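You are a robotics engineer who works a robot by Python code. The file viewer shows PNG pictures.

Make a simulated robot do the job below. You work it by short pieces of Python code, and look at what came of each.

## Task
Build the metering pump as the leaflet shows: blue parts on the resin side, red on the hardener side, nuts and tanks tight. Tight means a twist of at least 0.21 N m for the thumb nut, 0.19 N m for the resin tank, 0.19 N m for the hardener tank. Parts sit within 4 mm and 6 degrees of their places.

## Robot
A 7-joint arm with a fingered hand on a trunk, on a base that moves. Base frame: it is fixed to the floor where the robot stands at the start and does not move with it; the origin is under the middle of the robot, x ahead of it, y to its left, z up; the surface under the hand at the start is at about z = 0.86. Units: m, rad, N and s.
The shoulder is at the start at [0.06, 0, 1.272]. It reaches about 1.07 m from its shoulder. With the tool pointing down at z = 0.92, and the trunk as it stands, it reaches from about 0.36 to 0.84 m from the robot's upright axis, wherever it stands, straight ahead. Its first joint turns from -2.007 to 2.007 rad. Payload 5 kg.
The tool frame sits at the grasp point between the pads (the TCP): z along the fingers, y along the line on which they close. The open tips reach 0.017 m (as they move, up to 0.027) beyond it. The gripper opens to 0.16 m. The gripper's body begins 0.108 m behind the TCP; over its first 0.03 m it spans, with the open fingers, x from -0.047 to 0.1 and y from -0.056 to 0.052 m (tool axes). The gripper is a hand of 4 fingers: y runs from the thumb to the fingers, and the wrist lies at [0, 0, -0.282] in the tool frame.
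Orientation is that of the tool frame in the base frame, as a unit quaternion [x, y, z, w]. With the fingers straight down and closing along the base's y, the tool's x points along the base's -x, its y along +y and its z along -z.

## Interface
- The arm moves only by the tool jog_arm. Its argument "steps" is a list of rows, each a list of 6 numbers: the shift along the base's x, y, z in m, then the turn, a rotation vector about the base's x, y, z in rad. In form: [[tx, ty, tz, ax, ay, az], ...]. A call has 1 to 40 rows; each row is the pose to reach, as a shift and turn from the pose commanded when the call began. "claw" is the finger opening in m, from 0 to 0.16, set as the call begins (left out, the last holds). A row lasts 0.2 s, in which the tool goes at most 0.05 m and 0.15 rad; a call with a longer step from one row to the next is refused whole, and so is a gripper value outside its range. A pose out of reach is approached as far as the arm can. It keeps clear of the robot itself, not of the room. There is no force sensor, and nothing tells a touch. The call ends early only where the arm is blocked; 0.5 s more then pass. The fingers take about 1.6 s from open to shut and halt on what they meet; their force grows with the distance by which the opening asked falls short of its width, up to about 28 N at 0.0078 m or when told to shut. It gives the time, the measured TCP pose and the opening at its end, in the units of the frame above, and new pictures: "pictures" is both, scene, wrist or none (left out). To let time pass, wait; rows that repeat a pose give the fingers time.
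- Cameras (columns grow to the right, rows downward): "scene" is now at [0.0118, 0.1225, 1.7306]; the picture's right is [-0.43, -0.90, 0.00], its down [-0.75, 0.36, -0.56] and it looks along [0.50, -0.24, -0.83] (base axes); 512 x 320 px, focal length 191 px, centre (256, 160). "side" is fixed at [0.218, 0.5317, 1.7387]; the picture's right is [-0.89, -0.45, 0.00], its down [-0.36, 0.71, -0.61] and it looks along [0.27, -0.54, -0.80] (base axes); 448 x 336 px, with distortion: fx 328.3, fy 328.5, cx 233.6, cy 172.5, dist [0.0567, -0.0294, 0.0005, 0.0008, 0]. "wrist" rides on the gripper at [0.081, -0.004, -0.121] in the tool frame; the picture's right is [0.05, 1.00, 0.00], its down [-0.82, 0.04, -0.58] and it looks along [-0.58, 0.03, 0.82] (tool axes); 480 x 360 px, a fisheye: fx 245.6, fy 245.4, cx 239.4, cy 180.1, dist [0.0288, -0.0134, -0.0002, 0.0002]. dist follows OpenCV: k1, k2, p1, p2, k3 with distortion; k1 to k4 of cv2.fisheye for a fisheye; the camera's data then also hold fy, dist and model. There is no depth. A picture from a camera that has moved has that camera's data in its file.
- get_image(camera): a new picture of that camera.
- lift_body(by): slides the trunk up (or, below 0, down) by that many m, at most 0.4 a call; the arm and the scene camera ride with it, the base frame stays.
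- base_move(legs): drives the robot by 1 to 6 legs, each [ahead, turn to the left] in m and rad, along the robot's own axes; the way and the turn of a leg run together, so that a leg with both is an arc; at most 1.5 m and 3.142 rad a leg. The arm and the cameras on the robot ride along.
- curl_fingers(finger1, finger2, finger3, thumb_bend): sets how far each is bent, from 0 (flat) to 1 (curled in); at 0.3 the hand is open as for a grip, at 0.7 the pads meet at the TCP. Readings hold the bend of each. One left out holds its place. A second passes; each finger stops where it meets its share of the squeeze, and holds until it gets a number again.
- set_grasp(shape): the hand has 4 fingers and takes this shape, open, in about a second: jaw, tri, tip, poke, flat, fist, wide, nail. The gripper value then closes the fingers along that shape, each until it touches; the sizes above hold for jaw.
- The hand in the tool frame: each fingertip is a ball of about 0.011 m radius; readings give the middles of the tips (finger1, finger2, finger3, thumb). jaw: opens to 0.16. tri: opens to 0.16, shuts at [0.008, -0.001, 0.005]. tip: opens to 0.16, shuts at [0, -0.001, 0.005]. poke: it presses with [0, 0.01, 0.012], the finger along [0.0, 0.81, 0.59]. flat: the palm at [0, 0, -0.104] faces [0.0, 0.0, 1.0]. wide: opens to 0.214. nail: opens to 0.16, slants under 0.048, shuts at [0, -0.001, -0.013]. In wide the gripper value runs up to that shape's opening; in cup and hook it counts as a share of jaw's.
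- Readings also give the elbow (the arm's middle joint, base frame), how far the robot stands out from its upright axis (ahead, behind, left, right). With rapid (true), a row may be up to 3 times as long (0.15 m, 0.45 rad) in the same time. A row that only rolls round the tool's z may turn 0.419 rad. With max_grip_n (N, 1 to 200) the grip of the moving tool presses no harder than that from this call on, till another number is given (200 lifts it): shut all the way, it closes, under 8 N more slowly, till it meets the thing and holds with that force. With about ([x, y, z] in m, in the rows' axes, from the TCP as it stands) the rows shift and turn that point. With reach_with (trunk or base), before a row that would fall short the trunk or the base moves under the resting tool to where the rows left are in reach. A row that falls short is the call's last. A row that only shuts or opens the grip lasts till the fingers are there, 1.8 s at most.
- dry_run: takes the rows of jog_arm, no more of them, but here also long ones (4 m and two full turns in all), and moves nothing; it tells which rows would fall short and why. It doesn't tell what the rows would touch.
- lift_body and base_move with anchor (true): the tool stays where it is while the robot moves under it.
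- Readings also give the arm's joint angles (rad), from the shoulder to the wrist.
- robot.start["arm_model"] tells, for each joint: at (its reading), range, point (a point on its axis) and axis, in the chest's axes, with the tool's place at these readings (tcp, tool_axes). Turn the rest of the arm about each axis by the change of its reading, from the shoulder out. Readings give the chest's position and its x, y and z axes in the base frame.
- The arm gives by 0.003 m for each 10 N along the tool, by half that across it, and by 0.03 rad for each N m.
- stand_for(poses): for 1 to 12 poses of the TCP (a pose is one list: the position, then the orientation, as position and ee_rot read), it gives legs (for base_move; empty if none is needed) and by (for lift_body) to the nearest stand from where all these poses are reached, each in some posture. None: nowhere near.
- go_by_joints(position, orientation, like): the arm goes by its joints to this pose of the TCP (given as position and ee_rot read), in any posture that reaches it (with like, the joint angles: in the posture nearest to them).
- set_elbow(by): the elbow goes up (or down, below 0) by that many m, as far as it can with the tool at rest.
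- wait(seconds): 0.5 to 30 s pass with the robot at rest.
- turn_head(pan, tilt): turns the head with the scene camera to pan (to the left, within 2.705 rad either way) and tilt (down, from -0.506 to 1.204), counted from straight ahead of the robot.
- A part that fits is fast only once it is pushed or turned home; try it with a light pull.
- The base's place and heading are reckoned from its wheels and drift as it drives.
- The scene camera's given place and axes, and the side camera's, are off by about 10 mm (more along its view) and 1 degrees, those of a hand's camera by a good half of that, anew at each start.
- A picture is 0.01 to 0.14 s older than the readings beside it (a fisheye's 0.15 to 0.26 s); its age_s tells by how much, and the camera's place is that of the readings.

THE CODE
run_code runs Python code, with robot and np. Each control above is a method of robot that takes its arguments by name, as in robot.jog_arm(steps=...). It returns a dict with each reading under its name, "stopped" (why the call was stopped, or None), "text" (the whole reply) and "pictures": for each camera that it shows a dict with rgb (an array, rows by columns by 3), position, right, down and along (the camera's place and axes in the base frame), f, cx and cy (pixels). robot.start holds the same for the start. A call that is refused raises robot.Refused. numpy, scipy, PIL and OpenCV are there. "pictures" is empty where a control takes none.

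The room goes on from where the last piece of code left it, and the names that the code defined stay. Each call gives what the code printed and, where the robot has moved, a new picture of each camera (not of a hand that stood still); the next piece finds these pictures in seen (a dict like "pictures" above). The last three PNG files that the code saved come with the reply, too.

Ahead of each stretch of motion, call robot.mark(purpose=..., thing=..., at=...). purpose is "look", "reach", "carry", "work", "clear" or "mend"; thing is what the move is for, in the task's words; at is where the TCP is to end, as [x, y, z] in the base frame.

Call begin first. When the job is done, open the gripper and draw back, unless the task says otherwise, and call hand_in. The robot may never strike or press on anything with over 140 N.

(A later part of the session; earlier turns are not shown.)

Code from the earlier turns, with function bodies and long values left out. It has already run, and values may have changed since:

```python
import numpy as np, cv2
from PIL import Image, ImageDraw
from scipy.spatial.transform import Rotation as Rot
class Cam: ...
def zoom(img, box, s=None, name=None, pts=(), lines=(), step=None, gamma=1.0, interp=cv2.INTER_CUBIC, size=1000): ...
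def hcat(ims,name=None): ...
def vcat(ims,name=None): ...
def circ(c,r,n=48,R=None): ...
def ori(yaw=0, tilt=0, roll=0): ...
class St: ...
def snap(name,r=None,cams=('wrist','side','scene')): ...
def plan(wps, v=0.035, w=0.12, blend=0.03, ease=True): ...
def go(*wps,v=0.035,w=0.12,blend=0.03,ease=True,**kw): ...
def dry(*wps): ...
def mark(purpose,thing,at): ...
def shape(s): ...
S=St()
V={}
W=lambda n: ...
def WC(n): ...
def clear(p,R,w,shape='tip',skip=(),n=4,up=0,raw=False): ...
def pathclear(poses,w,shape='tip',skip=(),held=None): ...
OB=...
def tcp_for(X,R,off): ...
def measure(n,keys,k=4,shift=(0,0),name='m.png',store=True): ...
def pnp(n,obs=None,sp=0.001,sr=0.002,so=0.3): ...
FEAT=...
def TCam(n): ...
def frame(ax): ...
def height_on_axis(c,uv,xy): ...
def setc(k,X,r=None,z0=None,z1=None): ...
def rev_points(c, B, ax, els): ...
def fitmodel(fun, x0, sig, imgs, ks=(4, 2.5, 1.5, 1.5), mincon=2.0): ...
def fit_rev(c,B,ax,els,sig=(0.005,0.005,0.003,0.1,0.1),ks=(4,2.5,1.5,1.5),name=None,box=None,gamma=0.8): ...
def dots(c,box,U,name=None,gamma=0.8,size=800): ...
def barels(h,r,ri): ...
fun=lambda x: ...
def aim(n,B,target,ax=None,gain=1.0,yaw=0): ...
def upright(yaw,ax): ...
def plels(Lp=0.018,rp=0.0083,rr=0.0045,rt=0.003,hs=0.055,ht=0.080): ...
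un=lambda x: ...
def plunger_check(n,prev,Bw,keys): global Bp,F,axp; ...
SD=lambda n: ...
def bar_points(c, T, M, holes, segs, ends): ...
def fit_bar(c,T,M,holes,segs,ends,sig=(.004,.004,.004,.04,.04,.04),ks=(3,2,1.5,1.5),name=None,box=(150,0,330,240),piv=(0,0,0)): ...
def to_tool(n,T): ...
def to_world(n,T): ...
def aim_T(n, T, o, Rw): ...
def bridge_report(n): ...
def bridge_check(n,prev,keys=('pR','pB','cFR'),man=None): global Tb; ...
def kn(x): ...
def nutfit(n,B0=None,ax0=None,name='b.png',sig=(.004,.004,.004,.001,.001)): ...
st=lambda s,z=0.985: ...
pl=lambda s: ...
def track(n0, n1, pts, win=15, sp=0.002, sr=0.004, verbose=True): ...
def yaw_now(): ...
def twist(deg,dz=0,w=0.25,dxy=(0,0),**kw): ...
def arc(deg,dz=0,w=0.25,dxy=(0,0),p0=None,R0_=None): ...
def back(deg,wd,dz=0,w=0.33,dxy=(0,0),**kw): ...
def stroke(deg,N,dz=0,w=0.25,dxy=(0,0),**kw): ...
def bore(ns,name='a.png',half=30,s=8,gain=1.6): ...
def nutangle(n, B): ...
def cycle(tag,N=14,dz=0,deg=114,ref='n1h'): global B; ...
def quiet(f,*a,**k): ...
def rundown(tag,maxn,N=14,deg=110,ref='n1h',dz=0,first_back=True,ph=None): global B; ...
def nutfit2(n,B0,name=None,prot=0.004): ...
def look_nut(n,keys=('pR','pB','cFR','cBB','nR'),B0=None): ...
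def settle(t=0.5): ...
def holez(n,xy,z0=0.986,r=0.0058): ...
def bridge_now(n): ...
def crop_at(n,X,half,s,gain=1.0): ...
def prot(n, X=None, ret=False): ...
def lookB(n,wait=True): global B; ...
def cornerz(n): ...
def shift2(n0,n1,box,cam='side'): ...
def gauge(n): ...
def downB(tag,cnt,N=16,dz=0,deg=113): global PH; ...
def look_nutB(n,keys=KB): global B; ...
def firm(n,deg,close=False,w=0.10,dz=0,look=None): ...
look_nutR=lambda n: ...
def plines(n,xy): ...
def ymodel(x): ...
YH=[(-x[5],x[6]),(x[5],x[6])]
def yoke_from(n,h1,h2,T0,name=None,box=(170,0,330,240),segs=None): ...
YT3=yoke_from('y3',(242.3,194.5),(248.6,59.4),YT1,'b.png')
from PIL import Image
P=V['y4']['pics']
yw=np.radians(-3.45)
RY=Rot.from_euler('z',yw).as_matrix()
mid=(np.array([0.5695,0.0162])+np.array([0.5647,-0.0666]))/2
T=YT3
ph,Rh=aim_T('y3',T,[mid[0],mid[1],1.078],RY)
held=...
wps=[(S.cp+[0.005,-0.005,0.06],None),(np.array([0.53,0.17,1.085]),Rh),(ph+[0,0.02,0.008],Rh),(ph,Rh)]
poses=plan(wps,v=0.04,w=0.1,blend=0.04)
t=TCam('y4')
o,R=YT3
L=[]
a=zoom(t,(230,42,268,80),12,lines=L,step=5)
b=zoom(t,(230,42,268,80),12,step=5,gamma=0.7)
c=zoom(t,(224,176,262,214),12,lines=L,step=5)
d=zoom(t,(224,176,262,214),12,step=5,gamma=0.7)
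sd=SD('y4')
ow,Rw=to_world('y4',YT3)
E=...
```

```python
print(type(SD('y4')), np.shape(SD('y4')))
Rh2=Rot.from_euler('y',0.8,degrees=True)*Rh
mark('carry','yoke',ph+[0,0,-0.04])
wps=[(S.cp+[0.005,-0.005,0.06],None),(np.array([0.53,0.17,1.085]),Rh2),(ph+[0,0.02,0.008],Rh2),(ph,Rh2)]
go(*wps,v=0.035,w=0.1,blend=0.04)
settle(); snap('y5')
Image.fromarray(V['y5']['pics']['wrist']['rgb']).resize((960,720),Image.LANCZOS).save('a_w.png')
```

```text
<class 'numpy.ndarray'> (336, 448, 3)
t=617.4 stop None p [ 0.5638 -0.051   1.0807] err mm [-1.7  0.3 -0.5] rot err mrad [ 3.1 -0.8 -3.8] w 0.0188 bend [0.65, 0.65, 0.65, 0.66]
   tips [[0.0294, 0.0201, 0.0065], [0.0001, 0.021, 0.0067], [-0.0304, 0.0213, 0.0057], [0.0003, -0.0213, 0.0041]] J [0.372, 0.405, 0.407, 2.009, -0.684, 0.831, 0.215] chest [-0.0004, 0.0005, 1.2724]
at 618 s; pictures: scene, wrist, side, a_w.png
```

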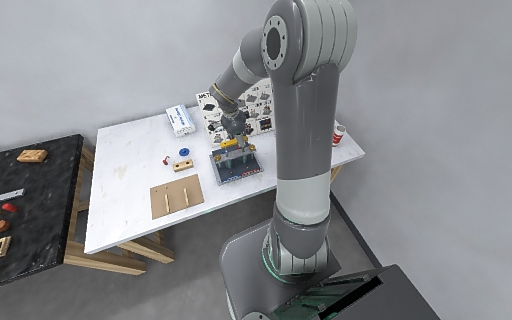

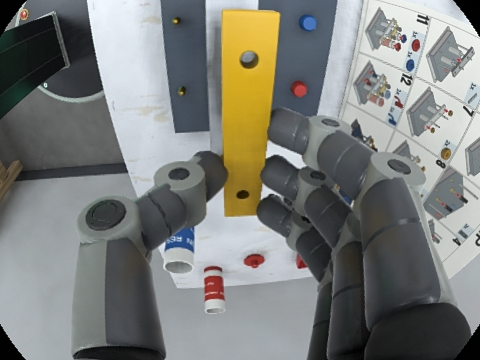

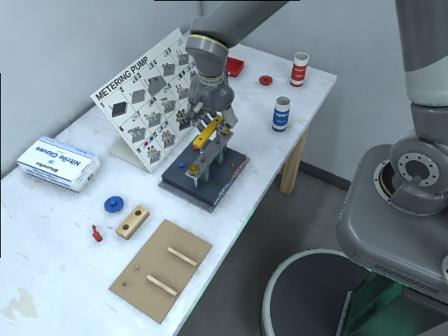

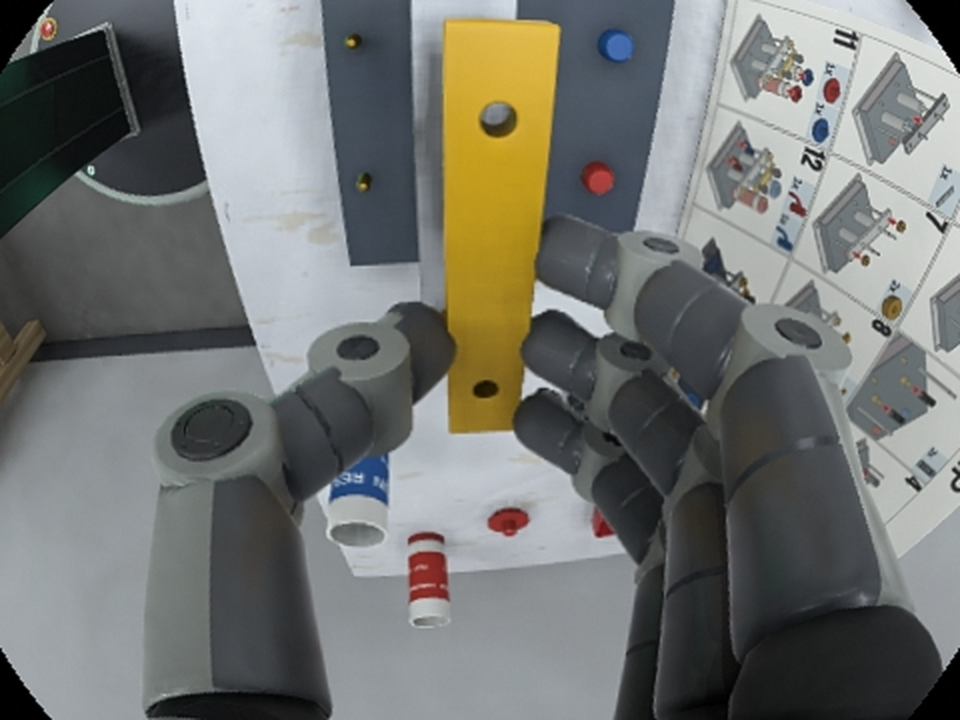

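```python
print(FEAT.keys())
o=measure('y5',['pR','pB','nR','nB','cFR'],k=4,name='m.png')
pnp('y5')
YT5=yoke_from('y5',(242.3,194.5),(248.6,59.4),YT3)
ow,Rw=to_world('y5',YT5); print(ow,Rw)
for s_,k in((YH[1][0],'B'),(YH[0][0],'R')):
    print(k,'top',ow+Rw@[0,s_,0],'bottom',ow+Rw@[0,s_,-0.012])
c=WC('y5')
L=[c.proj(circ([0.5695,0.0162,z],0.003)) for z in(1.052,)]+[(c.proj(circ([0.5695,0.0162,1.025],0.005)),(255,0,0))]
hcat([zoom(c,(225,25,275,85),9,lines=L),zoom(c,(225,25,275,85),9,gamma=0.7)],'a.png')
```

```text
dict_keys(['hR', 'hB', 'b1', 'b2', 'b3', 'b4', 'bc1', 'bc2', 'bc3', 'bc4', 'kB', 'kF', 'kB2', 'kF2', 'cFR', 'cFB', 'cBR', 'cBB', 'pR', 'pB', 'sR', 'sB', 'nR', 'nB'])
pR [300.1  90.6] d [0.1 0.6] r 0.0078 res 0.14 con 22
pB [309.3  23.2] d [0.2 1.5] r 0.0075 res 0.06 con 27
nR [181.2  92.5] d [0.2 0.4] r 0.0015 res 0.03 con 40
nB [175.2  20.9] d [0.1 0.6] r 0.0016 res 0.03 con 55
cFR [174.7 132.9] d [0.  0.5] r 0.0000 res 0.11 con 71
pnp y5 e [-0.   0.8 -0.1  0.3  0.3  1.5] sd [0.4 0.4 0.5 1.9 1.8 1.5] res {'pR': [-0.1, 0.2], 'pB': [-0.0, -0.6], 'nR': [-0.0, 0.2], 'nB': [0.2, 0.1], 'cFR': [0.1, -0.0]}
  true tcp [ 0.5632 -0.0514  1.0807] true-cmd mm [-2.3 -0.  -0.5] rot mrad [ 3.1  1.9 -3.1]
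bar moved [  0.3  -0.6  -1.3 -11.   -1.7  -2.7] sd [ 0.1  0.1  0.2  3.1 15.7  1.3] res 0.17
origin [0.0252 0.0019 0.0015] pitch 8.0 roll 6.6 yaw -0.8
[ 0.5675 -0.0268  1.076 ] [[ 0.998   0.0622  0.0105]
 [-0.0622  0.9981 -0.0029]
 [-0.0107  0.0023  0.9999]]
B top [0.5702 0.0153 1.0761] bottom [0.57   0.0153 1.0641]
R top [ 0.5649 -0.0689  1.0759] bottom [ 0.5648 -0.0689  1.0639]
at 618 s; pictures: m.png, a.png
```

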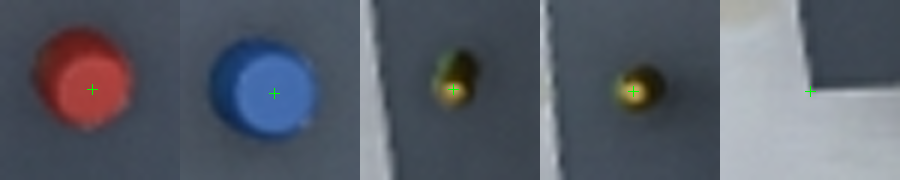

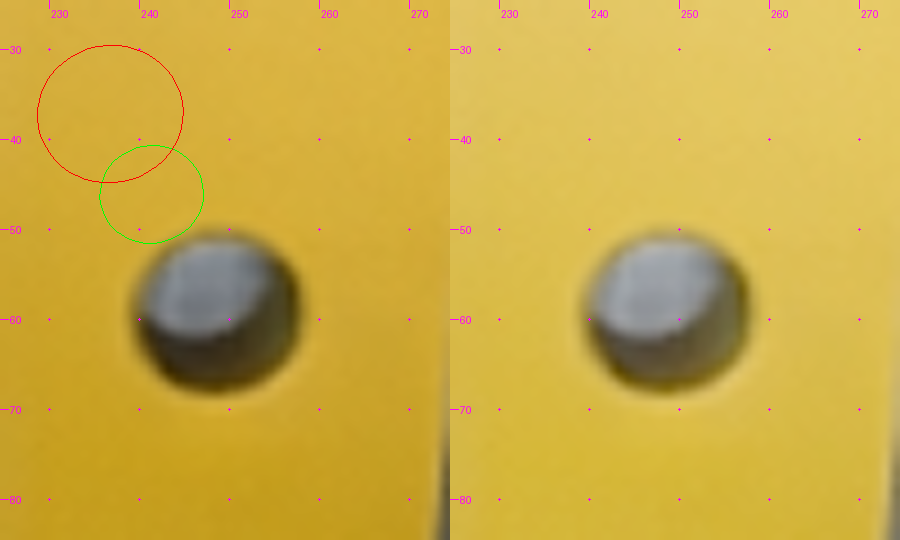

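```python
t=TCam('y5'); k=83.8/84.36
YT5s=(t.pos+(YT5[0]-t.pos)*k,YT5[1])
ow,Rw=to_world('y5',YT5s); print(ow)
p1,R1=aim_T('y5',YT5s,[mid[0],mid[1],1.0665],RY)
print((p1-S.cp)*1000,(R1*S.cR.inv()).as_rotvec()*1000)
R1=S.cR
p1=S.cp+(np.array([mid[0],mid[1],1.0665])-ow)
go((p1,R1),v=0.006)
settle(); snap('y6')
o=measure('y6',['pR','pB','nR','nB','cFR'],k=4,name=None)
pnp('y6')
YT6=yoke_from('y6',(242.3,194.5),(248.6,59.4),YT5); YT6s=(t.pos+(YT6[0]-t.pos)*k,YT6[1])
ow,Rw=to_world('y6',YT6s)
for s_,kk in((0.0419,'B'),(-0.0419,'R')):
    print(kk,'top',ow+Rw@[0,s_,0],'bottom',ow+Rw@[0,s_,-0.012])
c=WC('y6')
L=[c.proj(circ([0.5695,0.0162,z],0.003)) for z in(1.052,)]+[(c.proj(circ([0.5695,0.0162,1.025],0.005)),(255,0,0))]
hcat([zoom(c,(225,30,275,80),9,lines=L),zoom(c,(225,30,275,80),9,gamma=0.7)],'a.png')
zoom(SD('y6'),(175,100,245,170),13,'b.png')
```

```text
[ 0.5675 -0.0264  1.0767]
[ -0.3469   1.1559 -10.2208] [ -2.9308 -10.5508   2.0631]
t=618.9 stop None p [ 0.5638 -0.0501  1.0707] err mm [-1.4  0.1 -0.2] rot err mrad [ 0.4 -0.7 -5.3] w 0.0188 bend [0.65, 0.65, 0.65, 0.66]
   tips [[0.0294, 0.0201, 0.0065], [0.0001, 0.021, 0.0067], [-0.0304, 0.0213, 0.0057], [0.0003, -0.0213, 0.0041]] J [0.36, 0.422, 0.396, 2.014, -0.695, 0.806, 0.241] chest [-0.0004, 0.0004, 1.2724]
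pR [302.6  94. ] d [ 1.1 -0.5] r 0.0079 res 0.10 con 22
pB [312.8  24.9] d [1.3 0.6] r 0.0076 res 0.14 con 25
nR [180.1  96.7] d [ 1.  -0.5] r 0.0019 res 0.09 con 27
nB [172.6  22.7] d [ 0.1 -0.2] r 0.0025 res 0.22 con 26
cFR [174. 137.] d [ 1.2 -0.8] r 0.0000 res 0.13 con 53
pnp y6 e [-0.8  0.   0.1 -1.6  1.8 -0.5] sd [0.4 0.4 0.5 2.  2.  1.5] res {'pR': [-0.2, 0.3], 'pB': [-0.3, -0.8], 'nR': [-0.0, 0.1], 'nB': [1.0, -0.2], 'cFR': [-0.3, 0.4]}
  true tcp [ 0.563  -0.0507  1.0698] true-cmd mm [-2.1 -0.6 -1.1] rot mrad [ 1.1 -0.5 -3.8]
bar moved [  0.2  -0.6  -1.2 -10.6   0.5  -3.2] sd [ 0.1  0.1  0.2  3.  15.3  1.3] res 0.14
origin [0.0252 0.0019 0.0014] pitch 8.0 roll 6.7 yaw -0.7
B top [0.5699 0.0161 1.0659] bottom [0.5698 0.0161 1.0539]
R top [ 0.5646 -0.0675  1.0658] bottom [ 0.5645 -0.0675  1.0538]
at 619 s; pictures: scene, wrist, side, a.png, b.png
```

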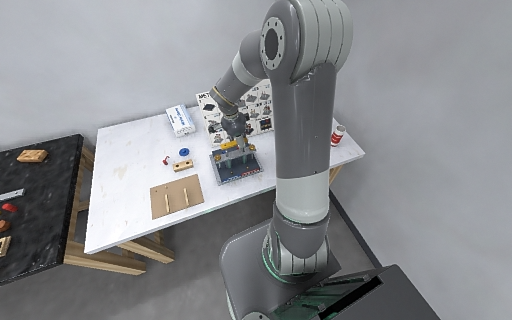

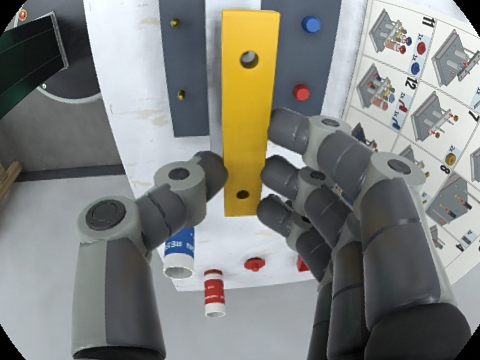

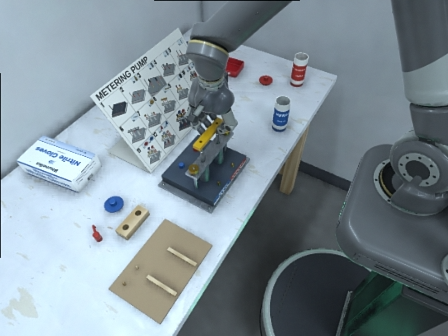

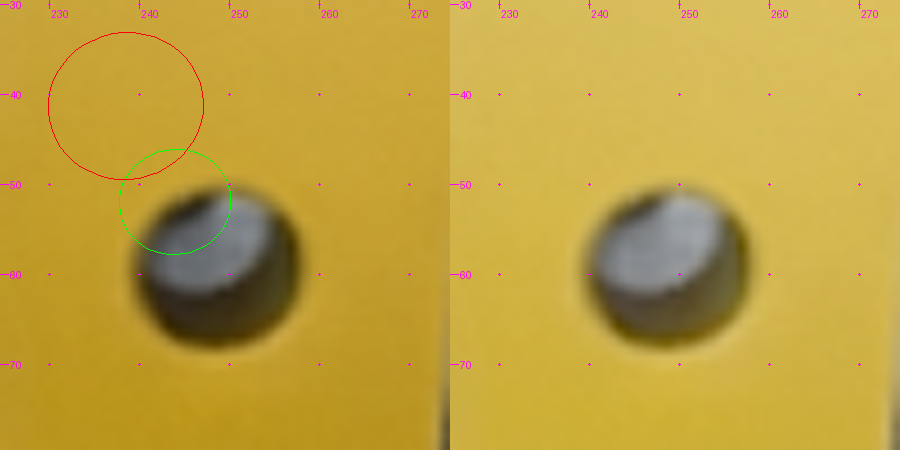

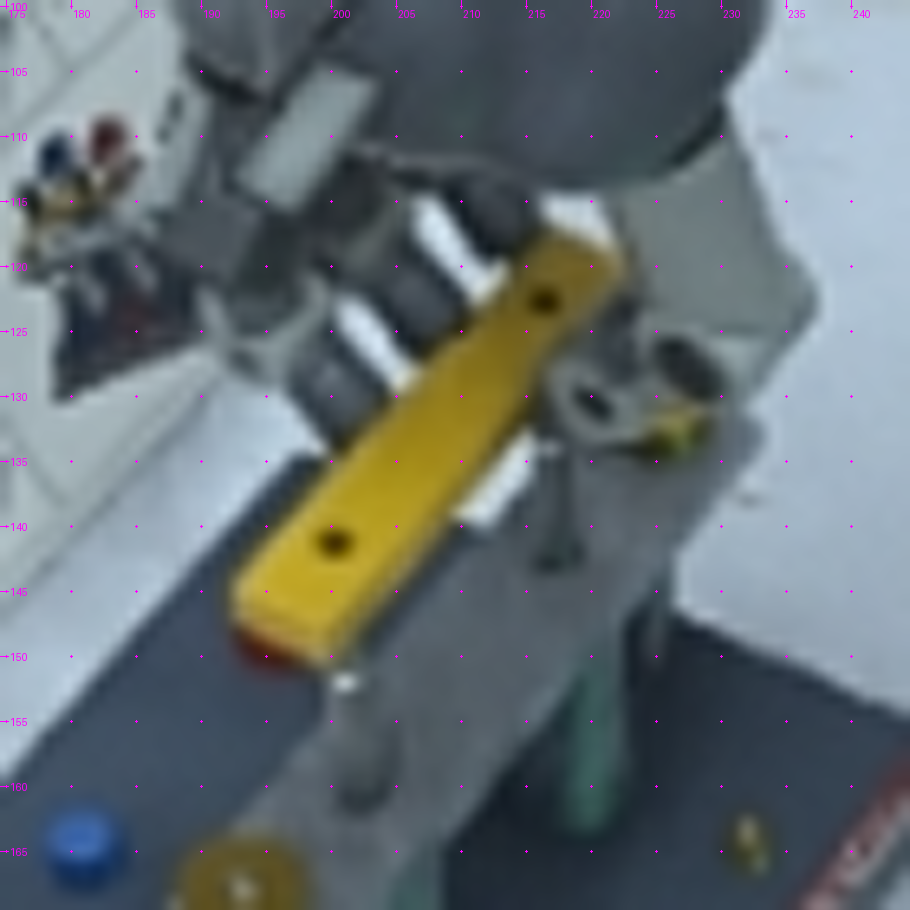

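```python
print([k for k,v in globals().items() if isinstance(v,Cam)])
ims=[]
for n in ['p1r','p3r','br3','br4','br5','br6','br7','n3h','n3i','n3l','n1h','t12','y0']:
    try:
        c=WC(n)
    except Exception as e:
        print(n,e); continue
    for X in([0.5695,0.0162,1.052],):
        u=c.proj(X)
        if 15<u[0]<465 and 15<u[1]<345:
            im=zoom(c,(u[0]-15,u[1]-15,u[0]+15,u[1]+15),8,lines=[c.proj(circ(X,0.003))],step=0,gamma=0.8)
            ImageDraw.Draw(im).text((3,3),n+' %.3f'%np.linalg.norm(c.pos-X),fill=(255,255,0)); ims.append(im)
vcat([hcat(ims[i:i+4]) for i in range(0,len(ims),4)],'a.png')
```

```text
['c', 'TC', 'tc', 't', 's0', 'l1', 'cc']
at 619 s; pictures: a.png
```

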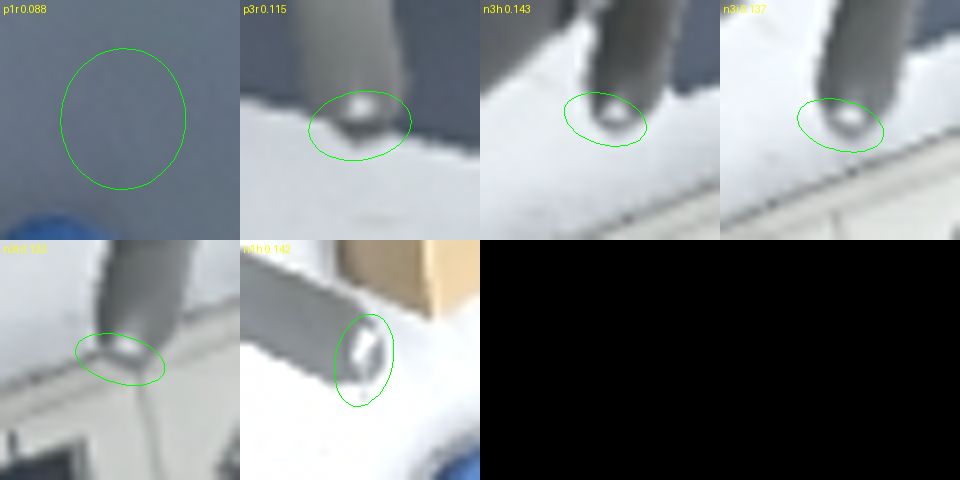

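```python
p2=S.cp+[-0.0001,0.0008,-0.0135]
go((S.cp+[-0.0001,0.0008,-0.001],None),(p2,None),v=0.003,blend=0.002)
settle(); snap('y7')
o=measure('y7',['pR','pB','nR','nB','cFR'],k=4,name=None)
pnp('y7')
YT7=yoke_from('y7',(242.3,194.5),(248.6,59.4),YT5); YT7s=(t.pos+(YT7[0]-t.pos)*k,YT7[1])
ow,Rw=to_world('y7',YT7s)
for s_,kk in((0.0419,'B'),(-0.0419,'R')):
    print(kk,'top',ow+Rw@[0,s_,0],'bottom',ow+Rw@[0,s_,-0.012])
c=WC('y7')
hcat([zoom(c,(225,35,275,85),9,gamma=0.7),zoom(c,(218,170,268,220),9,gamma=0.7)],'a.png')
zoom(SD('y7'),(175,100,245,170),13,'b.png')
```

```text
t=621.1 stop None p [ 0.565  -0.05    1.0566] err mm [-0.1 -0.6 -0.8] rot err mrad [ 0.3 -0.6 -3.9] w 0.0188 bend [0.65, 0.65, 0.65, 0.66]
   tips [[0.0294, 0.0201, 0.0065], [0.0004, 0.02, 0.0063], [-0.0304, 0.0213, 0.0057], [0.0003, -0.0213, 0.0041]] J [0.346, 0.447, 0.382, 2.021, -0.709, 0.775, 0.274] chest [-0.0004, 0.0004, 1.2724]
pR [306.   99.6] d [ 0.2 -0.2] r 0.0079 res 0.08 con 23
pB [317.4  27.8] d [0.5 0.9] r 0.0077 res 0.16 con 23
nR [178.8 102.3] d [-0.1 -0.2] r 0.0018 res 0.04 con 41
nB [171.7  25.1] d [-0.1 -0.1] r 0.0017 res 0.08 con 67
cFR [172.7 143.7] d [-0.  -0.1] r 0.0000 res 0.08 con 59
pnp y7 e [ 0.   0.1 -0.2 -0.7  0.5  1.5] sd [0.3 0.3 0.4 1.9 1.8 1.4] res {'pR': [-0.1, 0.3], 'pB': [-0.2, -0.7], 'nR': [0.1, 0.1], 'nB': [0.2, 0.0], 'cFR': [-0.0, 0.1]}
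  true tcp [ 0.5632 -0.0501  1.0565] true-cmd mm [-1.9 -0.7 -0.9] rot mrad [ 3.2  0.5 -2.7]
bar moved [-0.2 -0.6 -1.4 -9.6 -5.7 -4.3] sd [ 0.   0.1  0.2  3.2 17.   1.2] res 0.15
origin [0.0253 0.0014 0.0016] pitch 8.0 roll 6.3 yaw -0.7
B top [0.5696 0.0168 1.0526] bottom [0.5695 0.0169 1.0406]
R top [ 0.5643 -0.0668  1.0523] bottom [ 0.5642 -0.0667  1.0403]
at 622 s; pictures: scene, wrist, side, a.png, b.png
```

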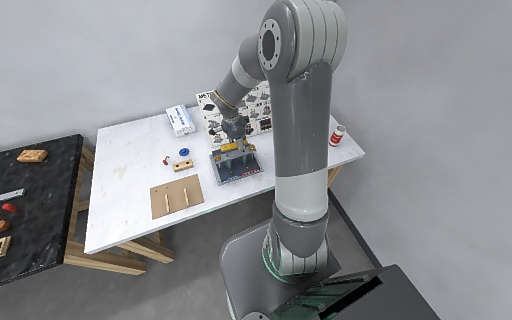

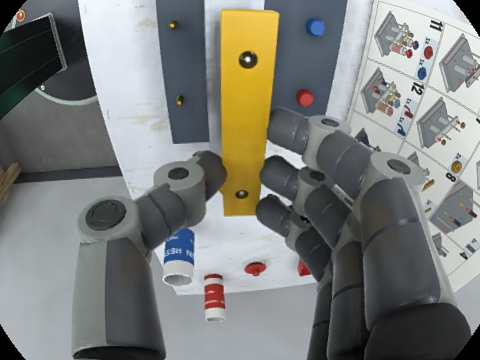

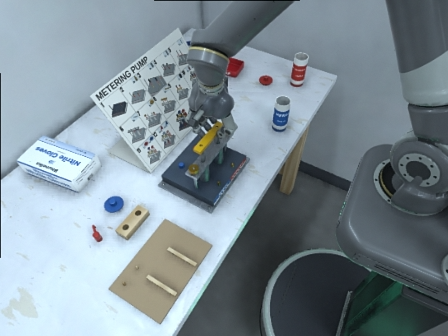

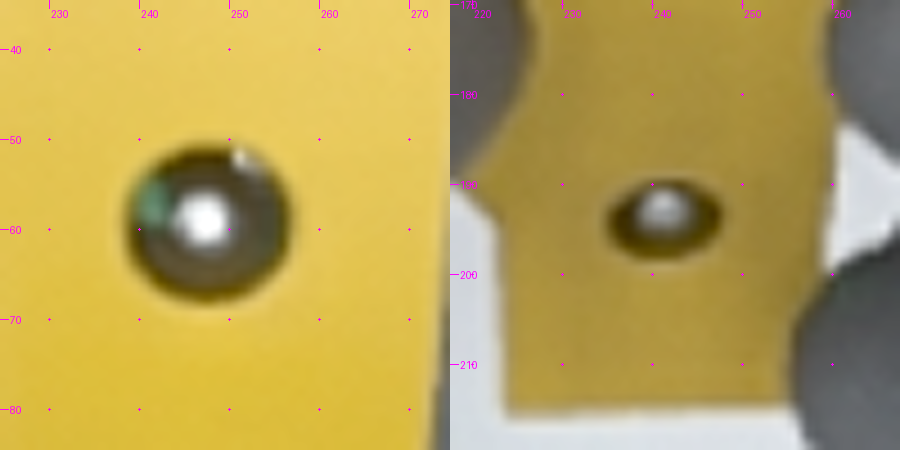

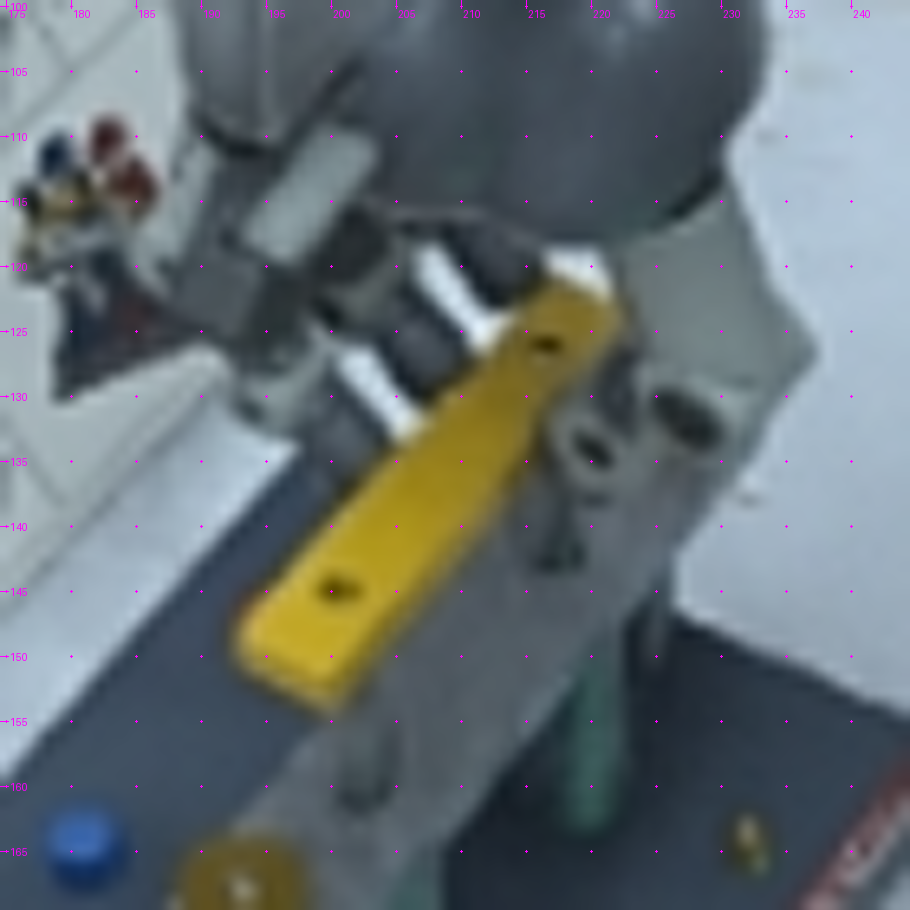

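```python
go((S.cp+[0,-0.0002,-0.0152],None),v=0.004)
settle(); snap('y8')
o=measure('y8',['pR','pB','nR','nB','cFR'],k=4,name=None)
pnp('y8')
YT8=yoke_from('y8',(241.3,194.0),(247.6,59.4),YT7); YT8s=(t.pos+(YT8[0]-t.pos)*k,YT8[1])
ow,Rw=to_world('y8',YT8s)
for s_,kk in((0.0419,'B'),(-0.0419,'R')):
    print(kk,'top',ow+Rw@[0,s_,0],'bottom',ow+Rw@[0,s_,-0.012])
c=WC('y8')
L=[c.proj(circ(X,0.0015)) for X in([0.5695,0.0162,1.052],[0.5647,-0.0666,1.052])]
hcat([zoom(c,(225,40,275,90),9,gamma=0.7,lines=L),zoom(c,(218,175,268,225),9,gamma=0.7,lines=L)],'a.png')
zoom(SD('y8'),(175,100,245,170),13,'b.png')
```

```text
t=622.9 stop None p [ 0.5654 -0.0487  1.0432] err mm [0.3 0.9 1. ] rot err mrad [ 3.2 -0.8 -5.1] w 0.0187 bend [0.66, 0.65, 0.65, 0.66]
   tips [[0.0294, 0.0201, 0.0065], [0.0004, 0.02, 0.0063], [-0.0304, 0.0213, 0.0057], [0.0003, -0.0213, 0.0041]] J [0.328, 0.475, 0.365, 2.026, -0.723, 0.74, 0.309] chest [-0.0007, 0.0003, 1.2725]
pR [310.4 105.6] d [0.9 0.1] r 0.0079 res 0.12 con 21
pB [323.2  30.9] d [1.3 1.3] r 0.0077 res 0.20 con 25
nR [177.7 108.6] d [ 0.7 -0.1] r 0.0015 res 0.08 con 33
nB [169.9  27.6] d [0.9 0. ] r 0.0016 res 0.07 con 43
cFR [171.6 150.5] d [ 0.6 -0.3] r 0.0000 res 0.12 con 61
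pnp y8 e [-0.7  0.3 -0.2 -1.   1.3  1.7] sd [0.3 0.3 0.4 1.9 1.9 1.4] res {'pR': [-0.2, 0.3], 'pB': [-0.2, -0.8], 'nR': [0.1, 0.1], 'nB': [0.2, -0.0], 'cFR': [-0.0, 0.2]}
  true tcp [ 0.5627 -0.0495  1.042 ] true-cmd mm [-2.4  0.1 -0.2] rot mrad [ 2.3 -0.2 -1.2]
bar moved [  0.2  -0.4  -0.8  -7.9 -10.6  -0.7] sd [ 0.1  0.1  0.2  3.5 15.7  1.4] res 0.21
origin [0.0252 0.0014 0.0016] pitch 8.1 roll 5.7 yaw -0.7
B top [0.569  0.0174 1.0382] bottom [0.569  0.0175 1.0262]
R top [ 0.5638 -0.0662  1.0378] bottom [ 0.5639 -0.0662  1.0258]
at 623 s; pictures: scene, wrist, side, a.png, b.png
```

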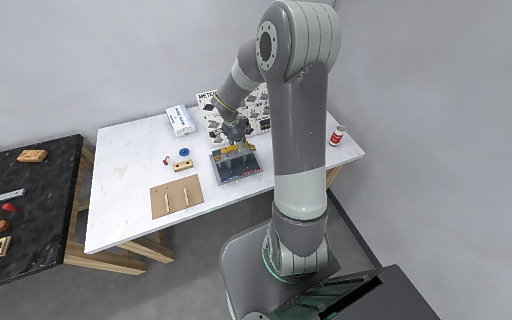

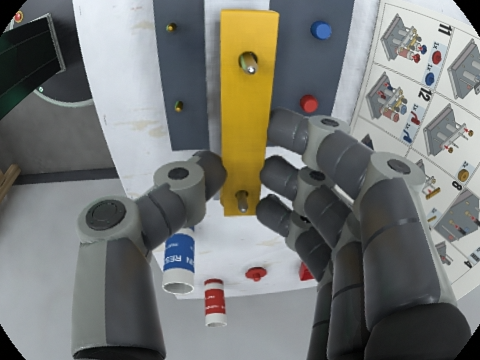

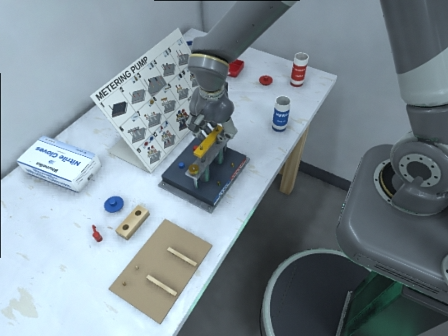

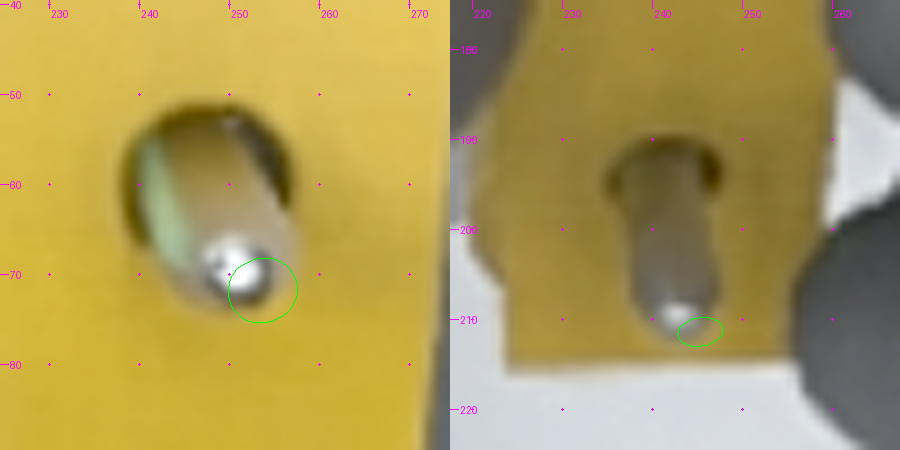

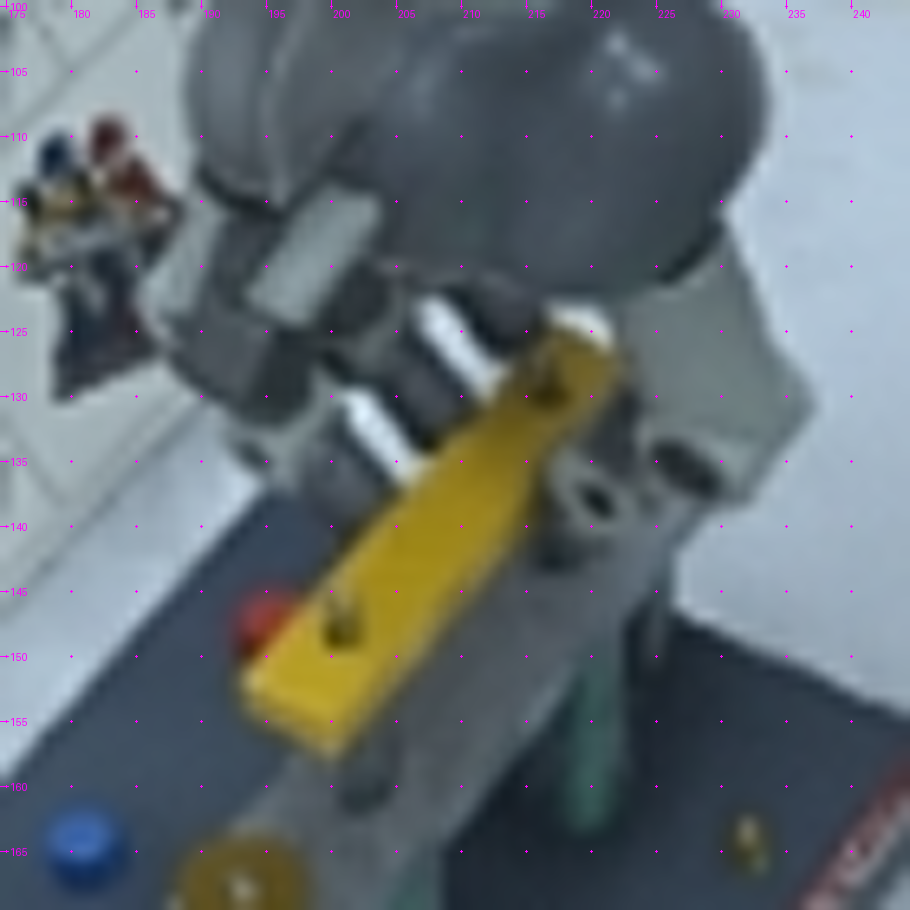

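```python
OB['yoke']=('b',0.5671,-0.0252,0.012,0.0645,-3.45,1.025,1.037)
K1=np.array([0.6753,-0.3275,0.891])
OB['knob1']=('c',0.6753,-0.3275,0.0144,0.86,0.891); OB['knob2']=('c',0.8166,-0.4708,0.0144,0.86,0.891)
Rk=ori(0,0,0)
wps=[(S.cp+[0,0,0.06],None),(np.array([0.60,-0.20,1.09]),ori(-45)),(K1+[-0.02,0.015,0.09],Rk),(K1+[0,0,0.03],Rk)]
poses=plan(wps,v=0.04,w=0.14,blend=0.04)
for w_ in(0.16,0.05): print(w_,pathclear(poses,w_,'tip'))
print(clear(K1+[0,0,-0.005],Rk,0.05,'tip'))
# knob2 options
K2=np.array([0.8166,-0.4708,0.891])
for yaw in(-20,-32,-45,-60,148,130):
    for tilt in (24,30):
        R=ori(yaw,tilt if abs(yaw)<90 else -tilt); p=tcp_for(K2+[0,0,-0.009],R,np.array([0,0.001,0.0045]))
        wr=p+R.apply([0,0,-0.282])
        print(yaw,tilt,'wrist dist %.3f'%np.linalg.norm(wr-[0.06,0,1.272]),clear(p,R,0.045,'tip',skip=('knob2',),up=0.03))
ims=[]
for n in ['l1','l2']:
    print(n,V[n]['p'])
Image.fromarray(W('l1')).resize((960,720),Image.LANCZOS).save('a.png')
Image.fromarray(W('l2')).resize((960,720),Image.LANCZOS).save('b.png')
```

```text
0.16 table/f2_tip@17 44 leaflet/f3_tip@17 50 bridge/f1_tip@13 59 yoke/th@0 63 nutR/f1_tip@13 65 of 18 rows
0.05 yoke/f2_tip@0 13 knob1/f2_tip@17 20 plRt/f2_tip@0 23 plR/f2_tip@0 29 table/th_tip@17 44 of 18 rows
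knob1/f2_tip 8 table/th_tip 9 leaflet/f3_tip 31 base/f3_tip 55
-20 24 wrist dist 0.788 tray/th_tip -1 leaflet/f1 -1 table/th_tip 9 knob1/cam 97
-20 30 wrist dist 0.765 leaflet/f1 -2 tray/th_tip -1 table/f1_tip 9 knob1/cam 85
-32 24 wrist dist 0.785 leaflet/f1 2 tray/th_tip 3 table/th_tip 9 knob1/cam 82
-32 30 wrist dist 0.761 leaflet/f1 -1 tray/th_tip 3 table/f1_tip 9 knob1/cam 67
-45 24 wrist dist 0.788 leaflet/f1 4 table/th_tip 9 tray/th_tip 9 knob1/cam 74
-45 30 wrist dist 0.765 leaflet/f1 -1 table/f1_tip 9 tray/th_tip 9 knob1/cam 58
-60 24 wrist dist 0.800 leaflet/palm -4 table/th_tip 9 tray/th_tip 17 knob1/cam 80
-60 30 wrist dist 0.780 leaflet/palm -12 table/f1_tip 9 tray/th_tip 17 knob1/cam 65
148 24 wrist dist 0.785 tray/f3_tip -15 table/th_tip 9 leaflet/palm 20 lidR/f3_tip 81
148 30 wrist dist 0.761 tray/f3_tip -15 table/f3_tip 9 leaflet/th 18 lidR/f3_tip 80
130 24 wrist dist 0.792 leaflet/palm -1 tray/f3_tip 4 table/th_tip 9 lidR/f3_tip 66
130 30 wrist dist 0.770 leaflet/palm -8 tray/f3_tip 4 table/f3_tip 9 lidR/f3_tip 66
l1 [ 0.6798 -0.2207  1.088 ]
l2 [ 0.589  -0.0218  1.0592]
Traceback (most recent call last):
  File "code219", line 20, in <module>
    Image.fromarray(W('l1')).resize((960,720),Image.LANCZOS).save('a.png')
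    ~~~~~~~~~~~~~~~^^^^^^^^^
AttributeError: 'Cam' object has no attribute '__array_interface__'
at 623 s; pictures: none, as the robot has not moved
```

```python
for n,f in(('l1','a.png'),('l2','b.png')):
    Image.fromarray(W(n).rgb).resize((1200,900),Image.LANCZOS).save(f)
```

```text
at 623 s; pictures: a.png, b.png
```

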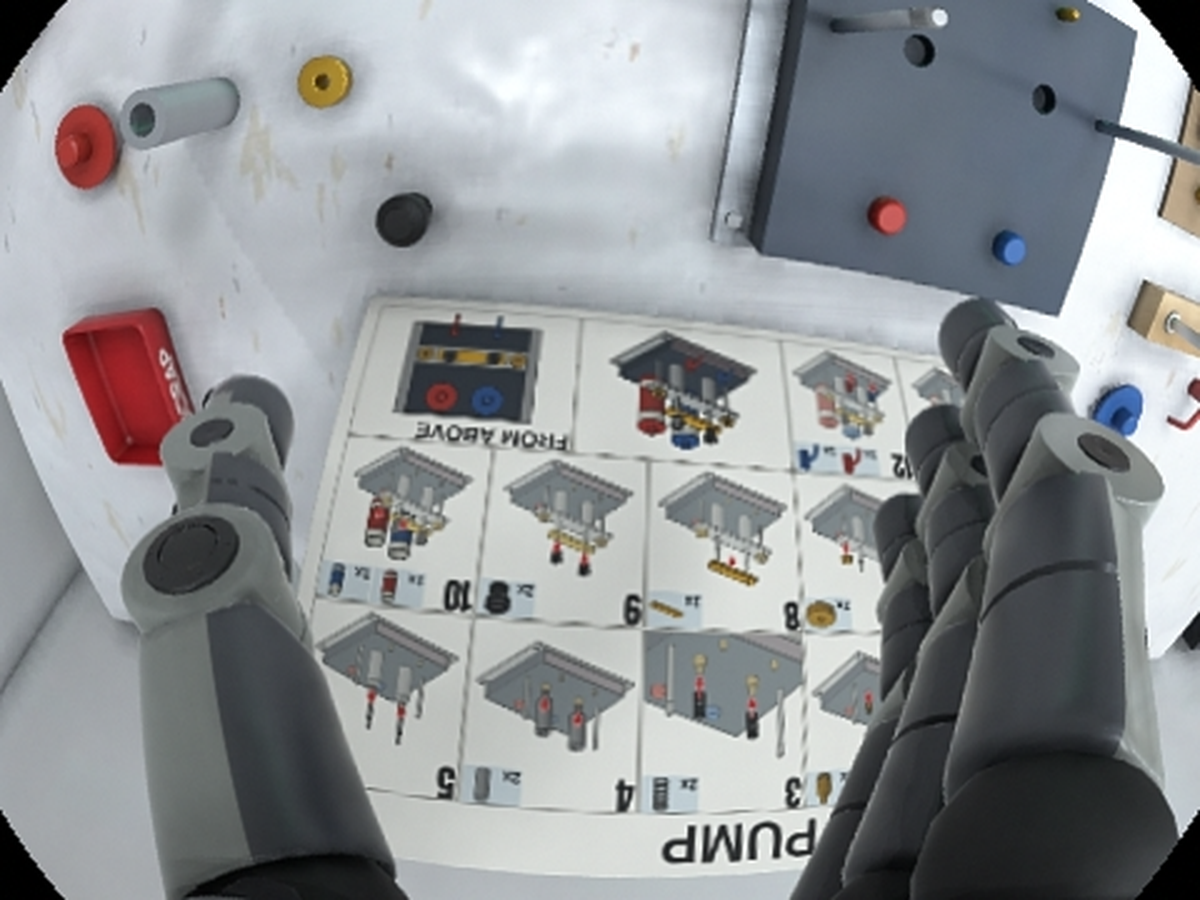

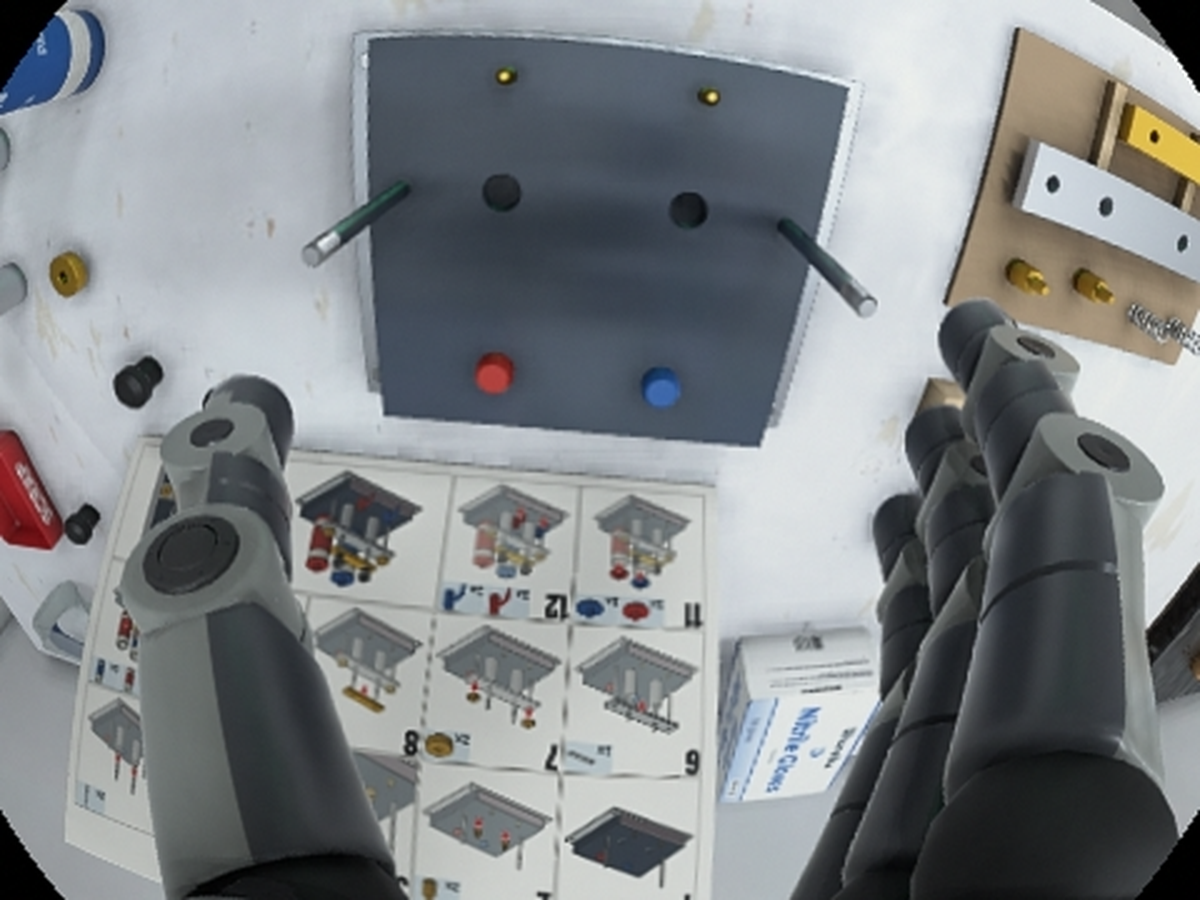

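```python
mark('clear','yoke',S.cp+[0,0,0.06])
shape('tip'); snap('y9')
mark('reach','knob',K1+[0,0,-0.005])
wps=[(S.cp+[0,0,0.06],None),(np.array([0.60,-0.20,1.09]),ori(-45)),(K1+[-0.02,0.015,0.09],Rk),(K1+[0,0,0.03],Rk)]
go(*wps,v=0.04,w=0.14,blend=0.04,claw=0.052)
settle(); snap('k1g')
Image.fromarray(W('k1g').rgb).resize((960,720),Image.LANCZOS).save('a.png')
zoom(SD('k1g'),(170,110,260,200),10,'b.png')
Image.fromarray(W('y9').rgb).resize((960,720),Image.LANCZOS).save('c.png')
```

```text
t=624.3 stop None p [ 0.5638 -0.0488  1.0404] err mm [-1.3  0.8 -1.8] rot err mrad [ 3.2 -0.8 -5.1] w 0.1595 bend [0.07, 0.31, 0.05, 0.31]
   tips [[0.0298, 0.1181, -0.0081], [0.0003, 0.087, 0.007], [-0.0306, 0.1207, -0.0114], [0.0003, -0.0868, 0.0073]] J [0.328, 0.475, 0.363, 2.028, -0.724, 0.737, 0.312] chest [-0.0006, 0.0004, 1.2724]
t=628.4 stop None p [ 0.6737 -0.3285  0.9199] err mm [-1.6 -1.  -1.1] rot err mrad [0. 0. 0.] w 0.0521 bend [0.01, 0.57, 0.02, 0.57]
   tips [[0.0304, 0.1232, -0.0139], [-0.0005, 0.0367, 0.0069], [-0.03, 0.1244, -0.0147], [-0.0001, -0.0386, 0.0037]] J [0.784, 1.173, 0.559, 1.141, -0.941, 1.161, -2.059] chest [-0.0004, 0.0002, 1.272]
at 629 s; pictures: scene, wrist, side, a.png, b.png, c.png
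```

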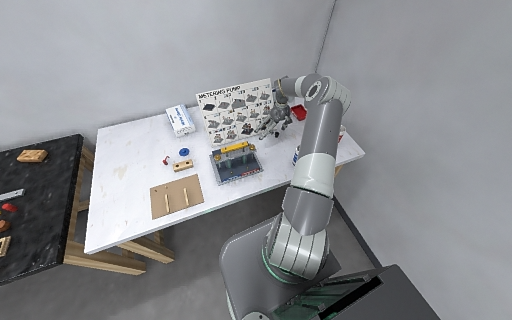

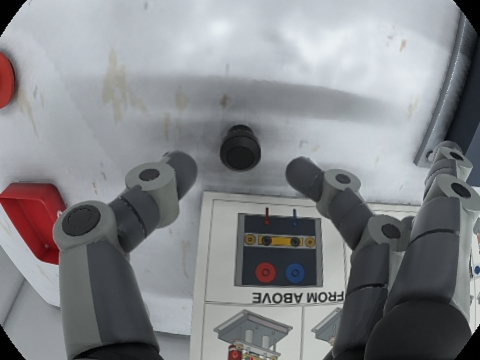

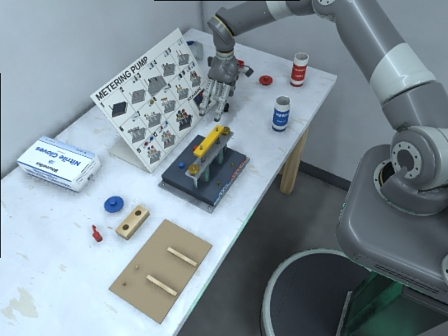

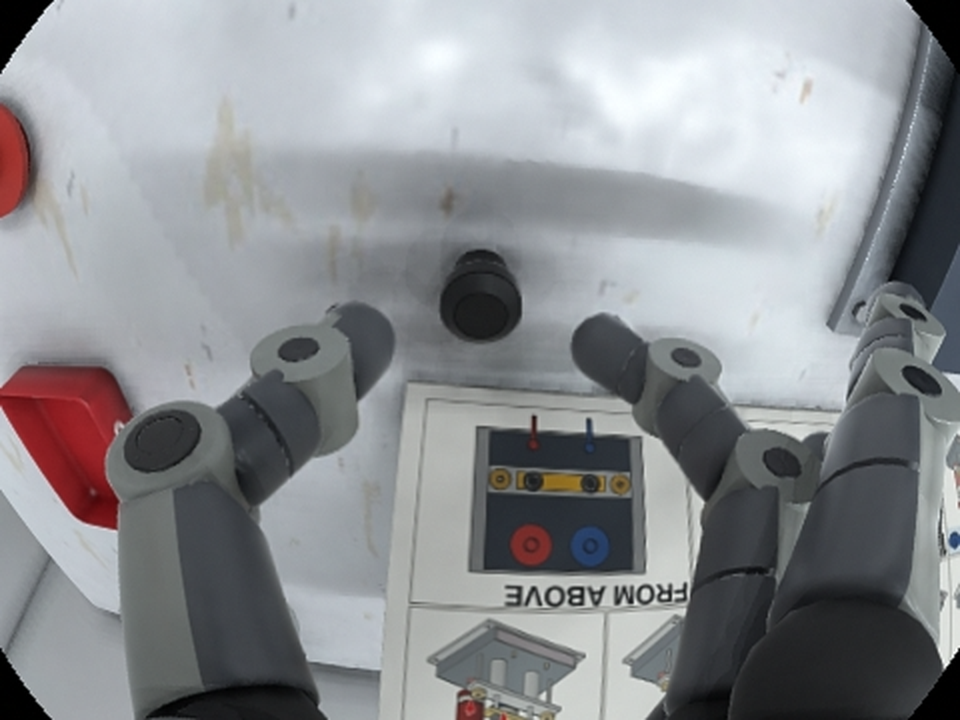

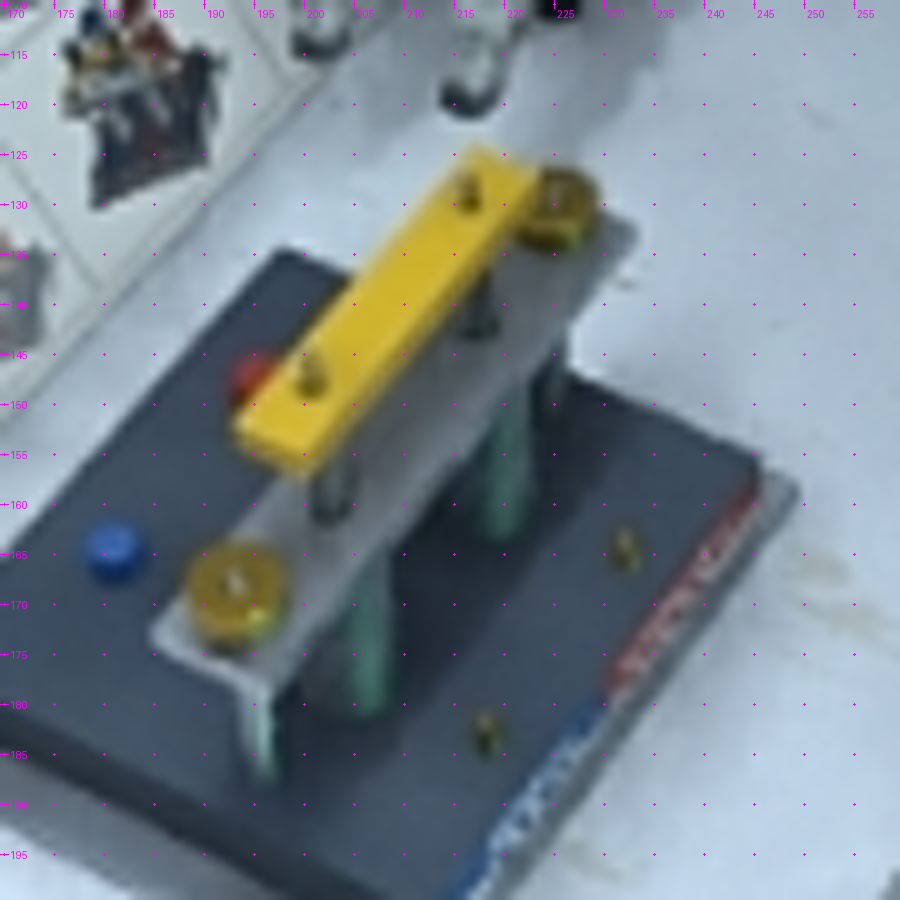

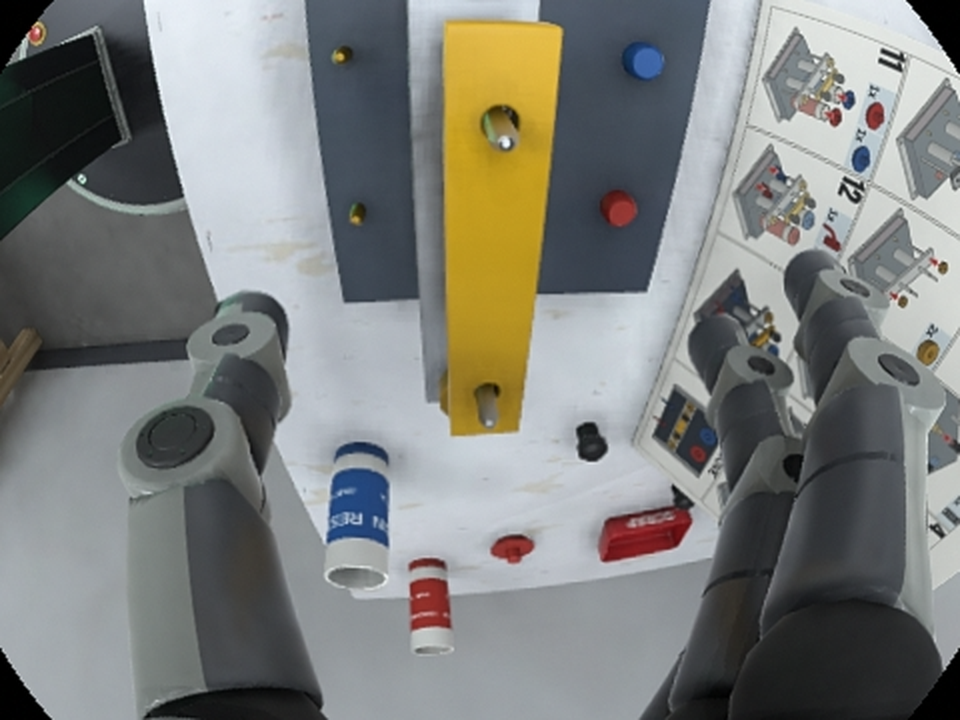

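```python
c=WC('k1g')
a=zoom(c,(210,115,272,177),14,gamma=0.45,step=5)
a.save('a.png')
ims=[]
for n in['y9','y8','l2','l1','n3l','n3h','n2h','t12','n1g','br7','b2g','b1g']:
    try: c2=WC(n)
    except Exception as e: continue
    X=np.array([0.6753,-0.3275,0.876]); u=c2.proj(X); d=np.linalg.norm(c2.pos-X)
    if 20<u[0]<460 and 20<u[1]<340:
        h=0.026/d*245
        im=zoom(c2,(u[0]-h,u[1]-h,u[0]+h,u[1]+h),None,size=300,gamma=0.5,step=0); ImageDraw.Draw(im).text((3,3),n+' %.3f'%d,fill=(255,0,0)); ims.append(im)
vcat([hcat(ims[i:i+4]) for i in range(0,len(ims),4)],'b.png')
```

```text
at 629 s; pictures: a.png, b.png
```

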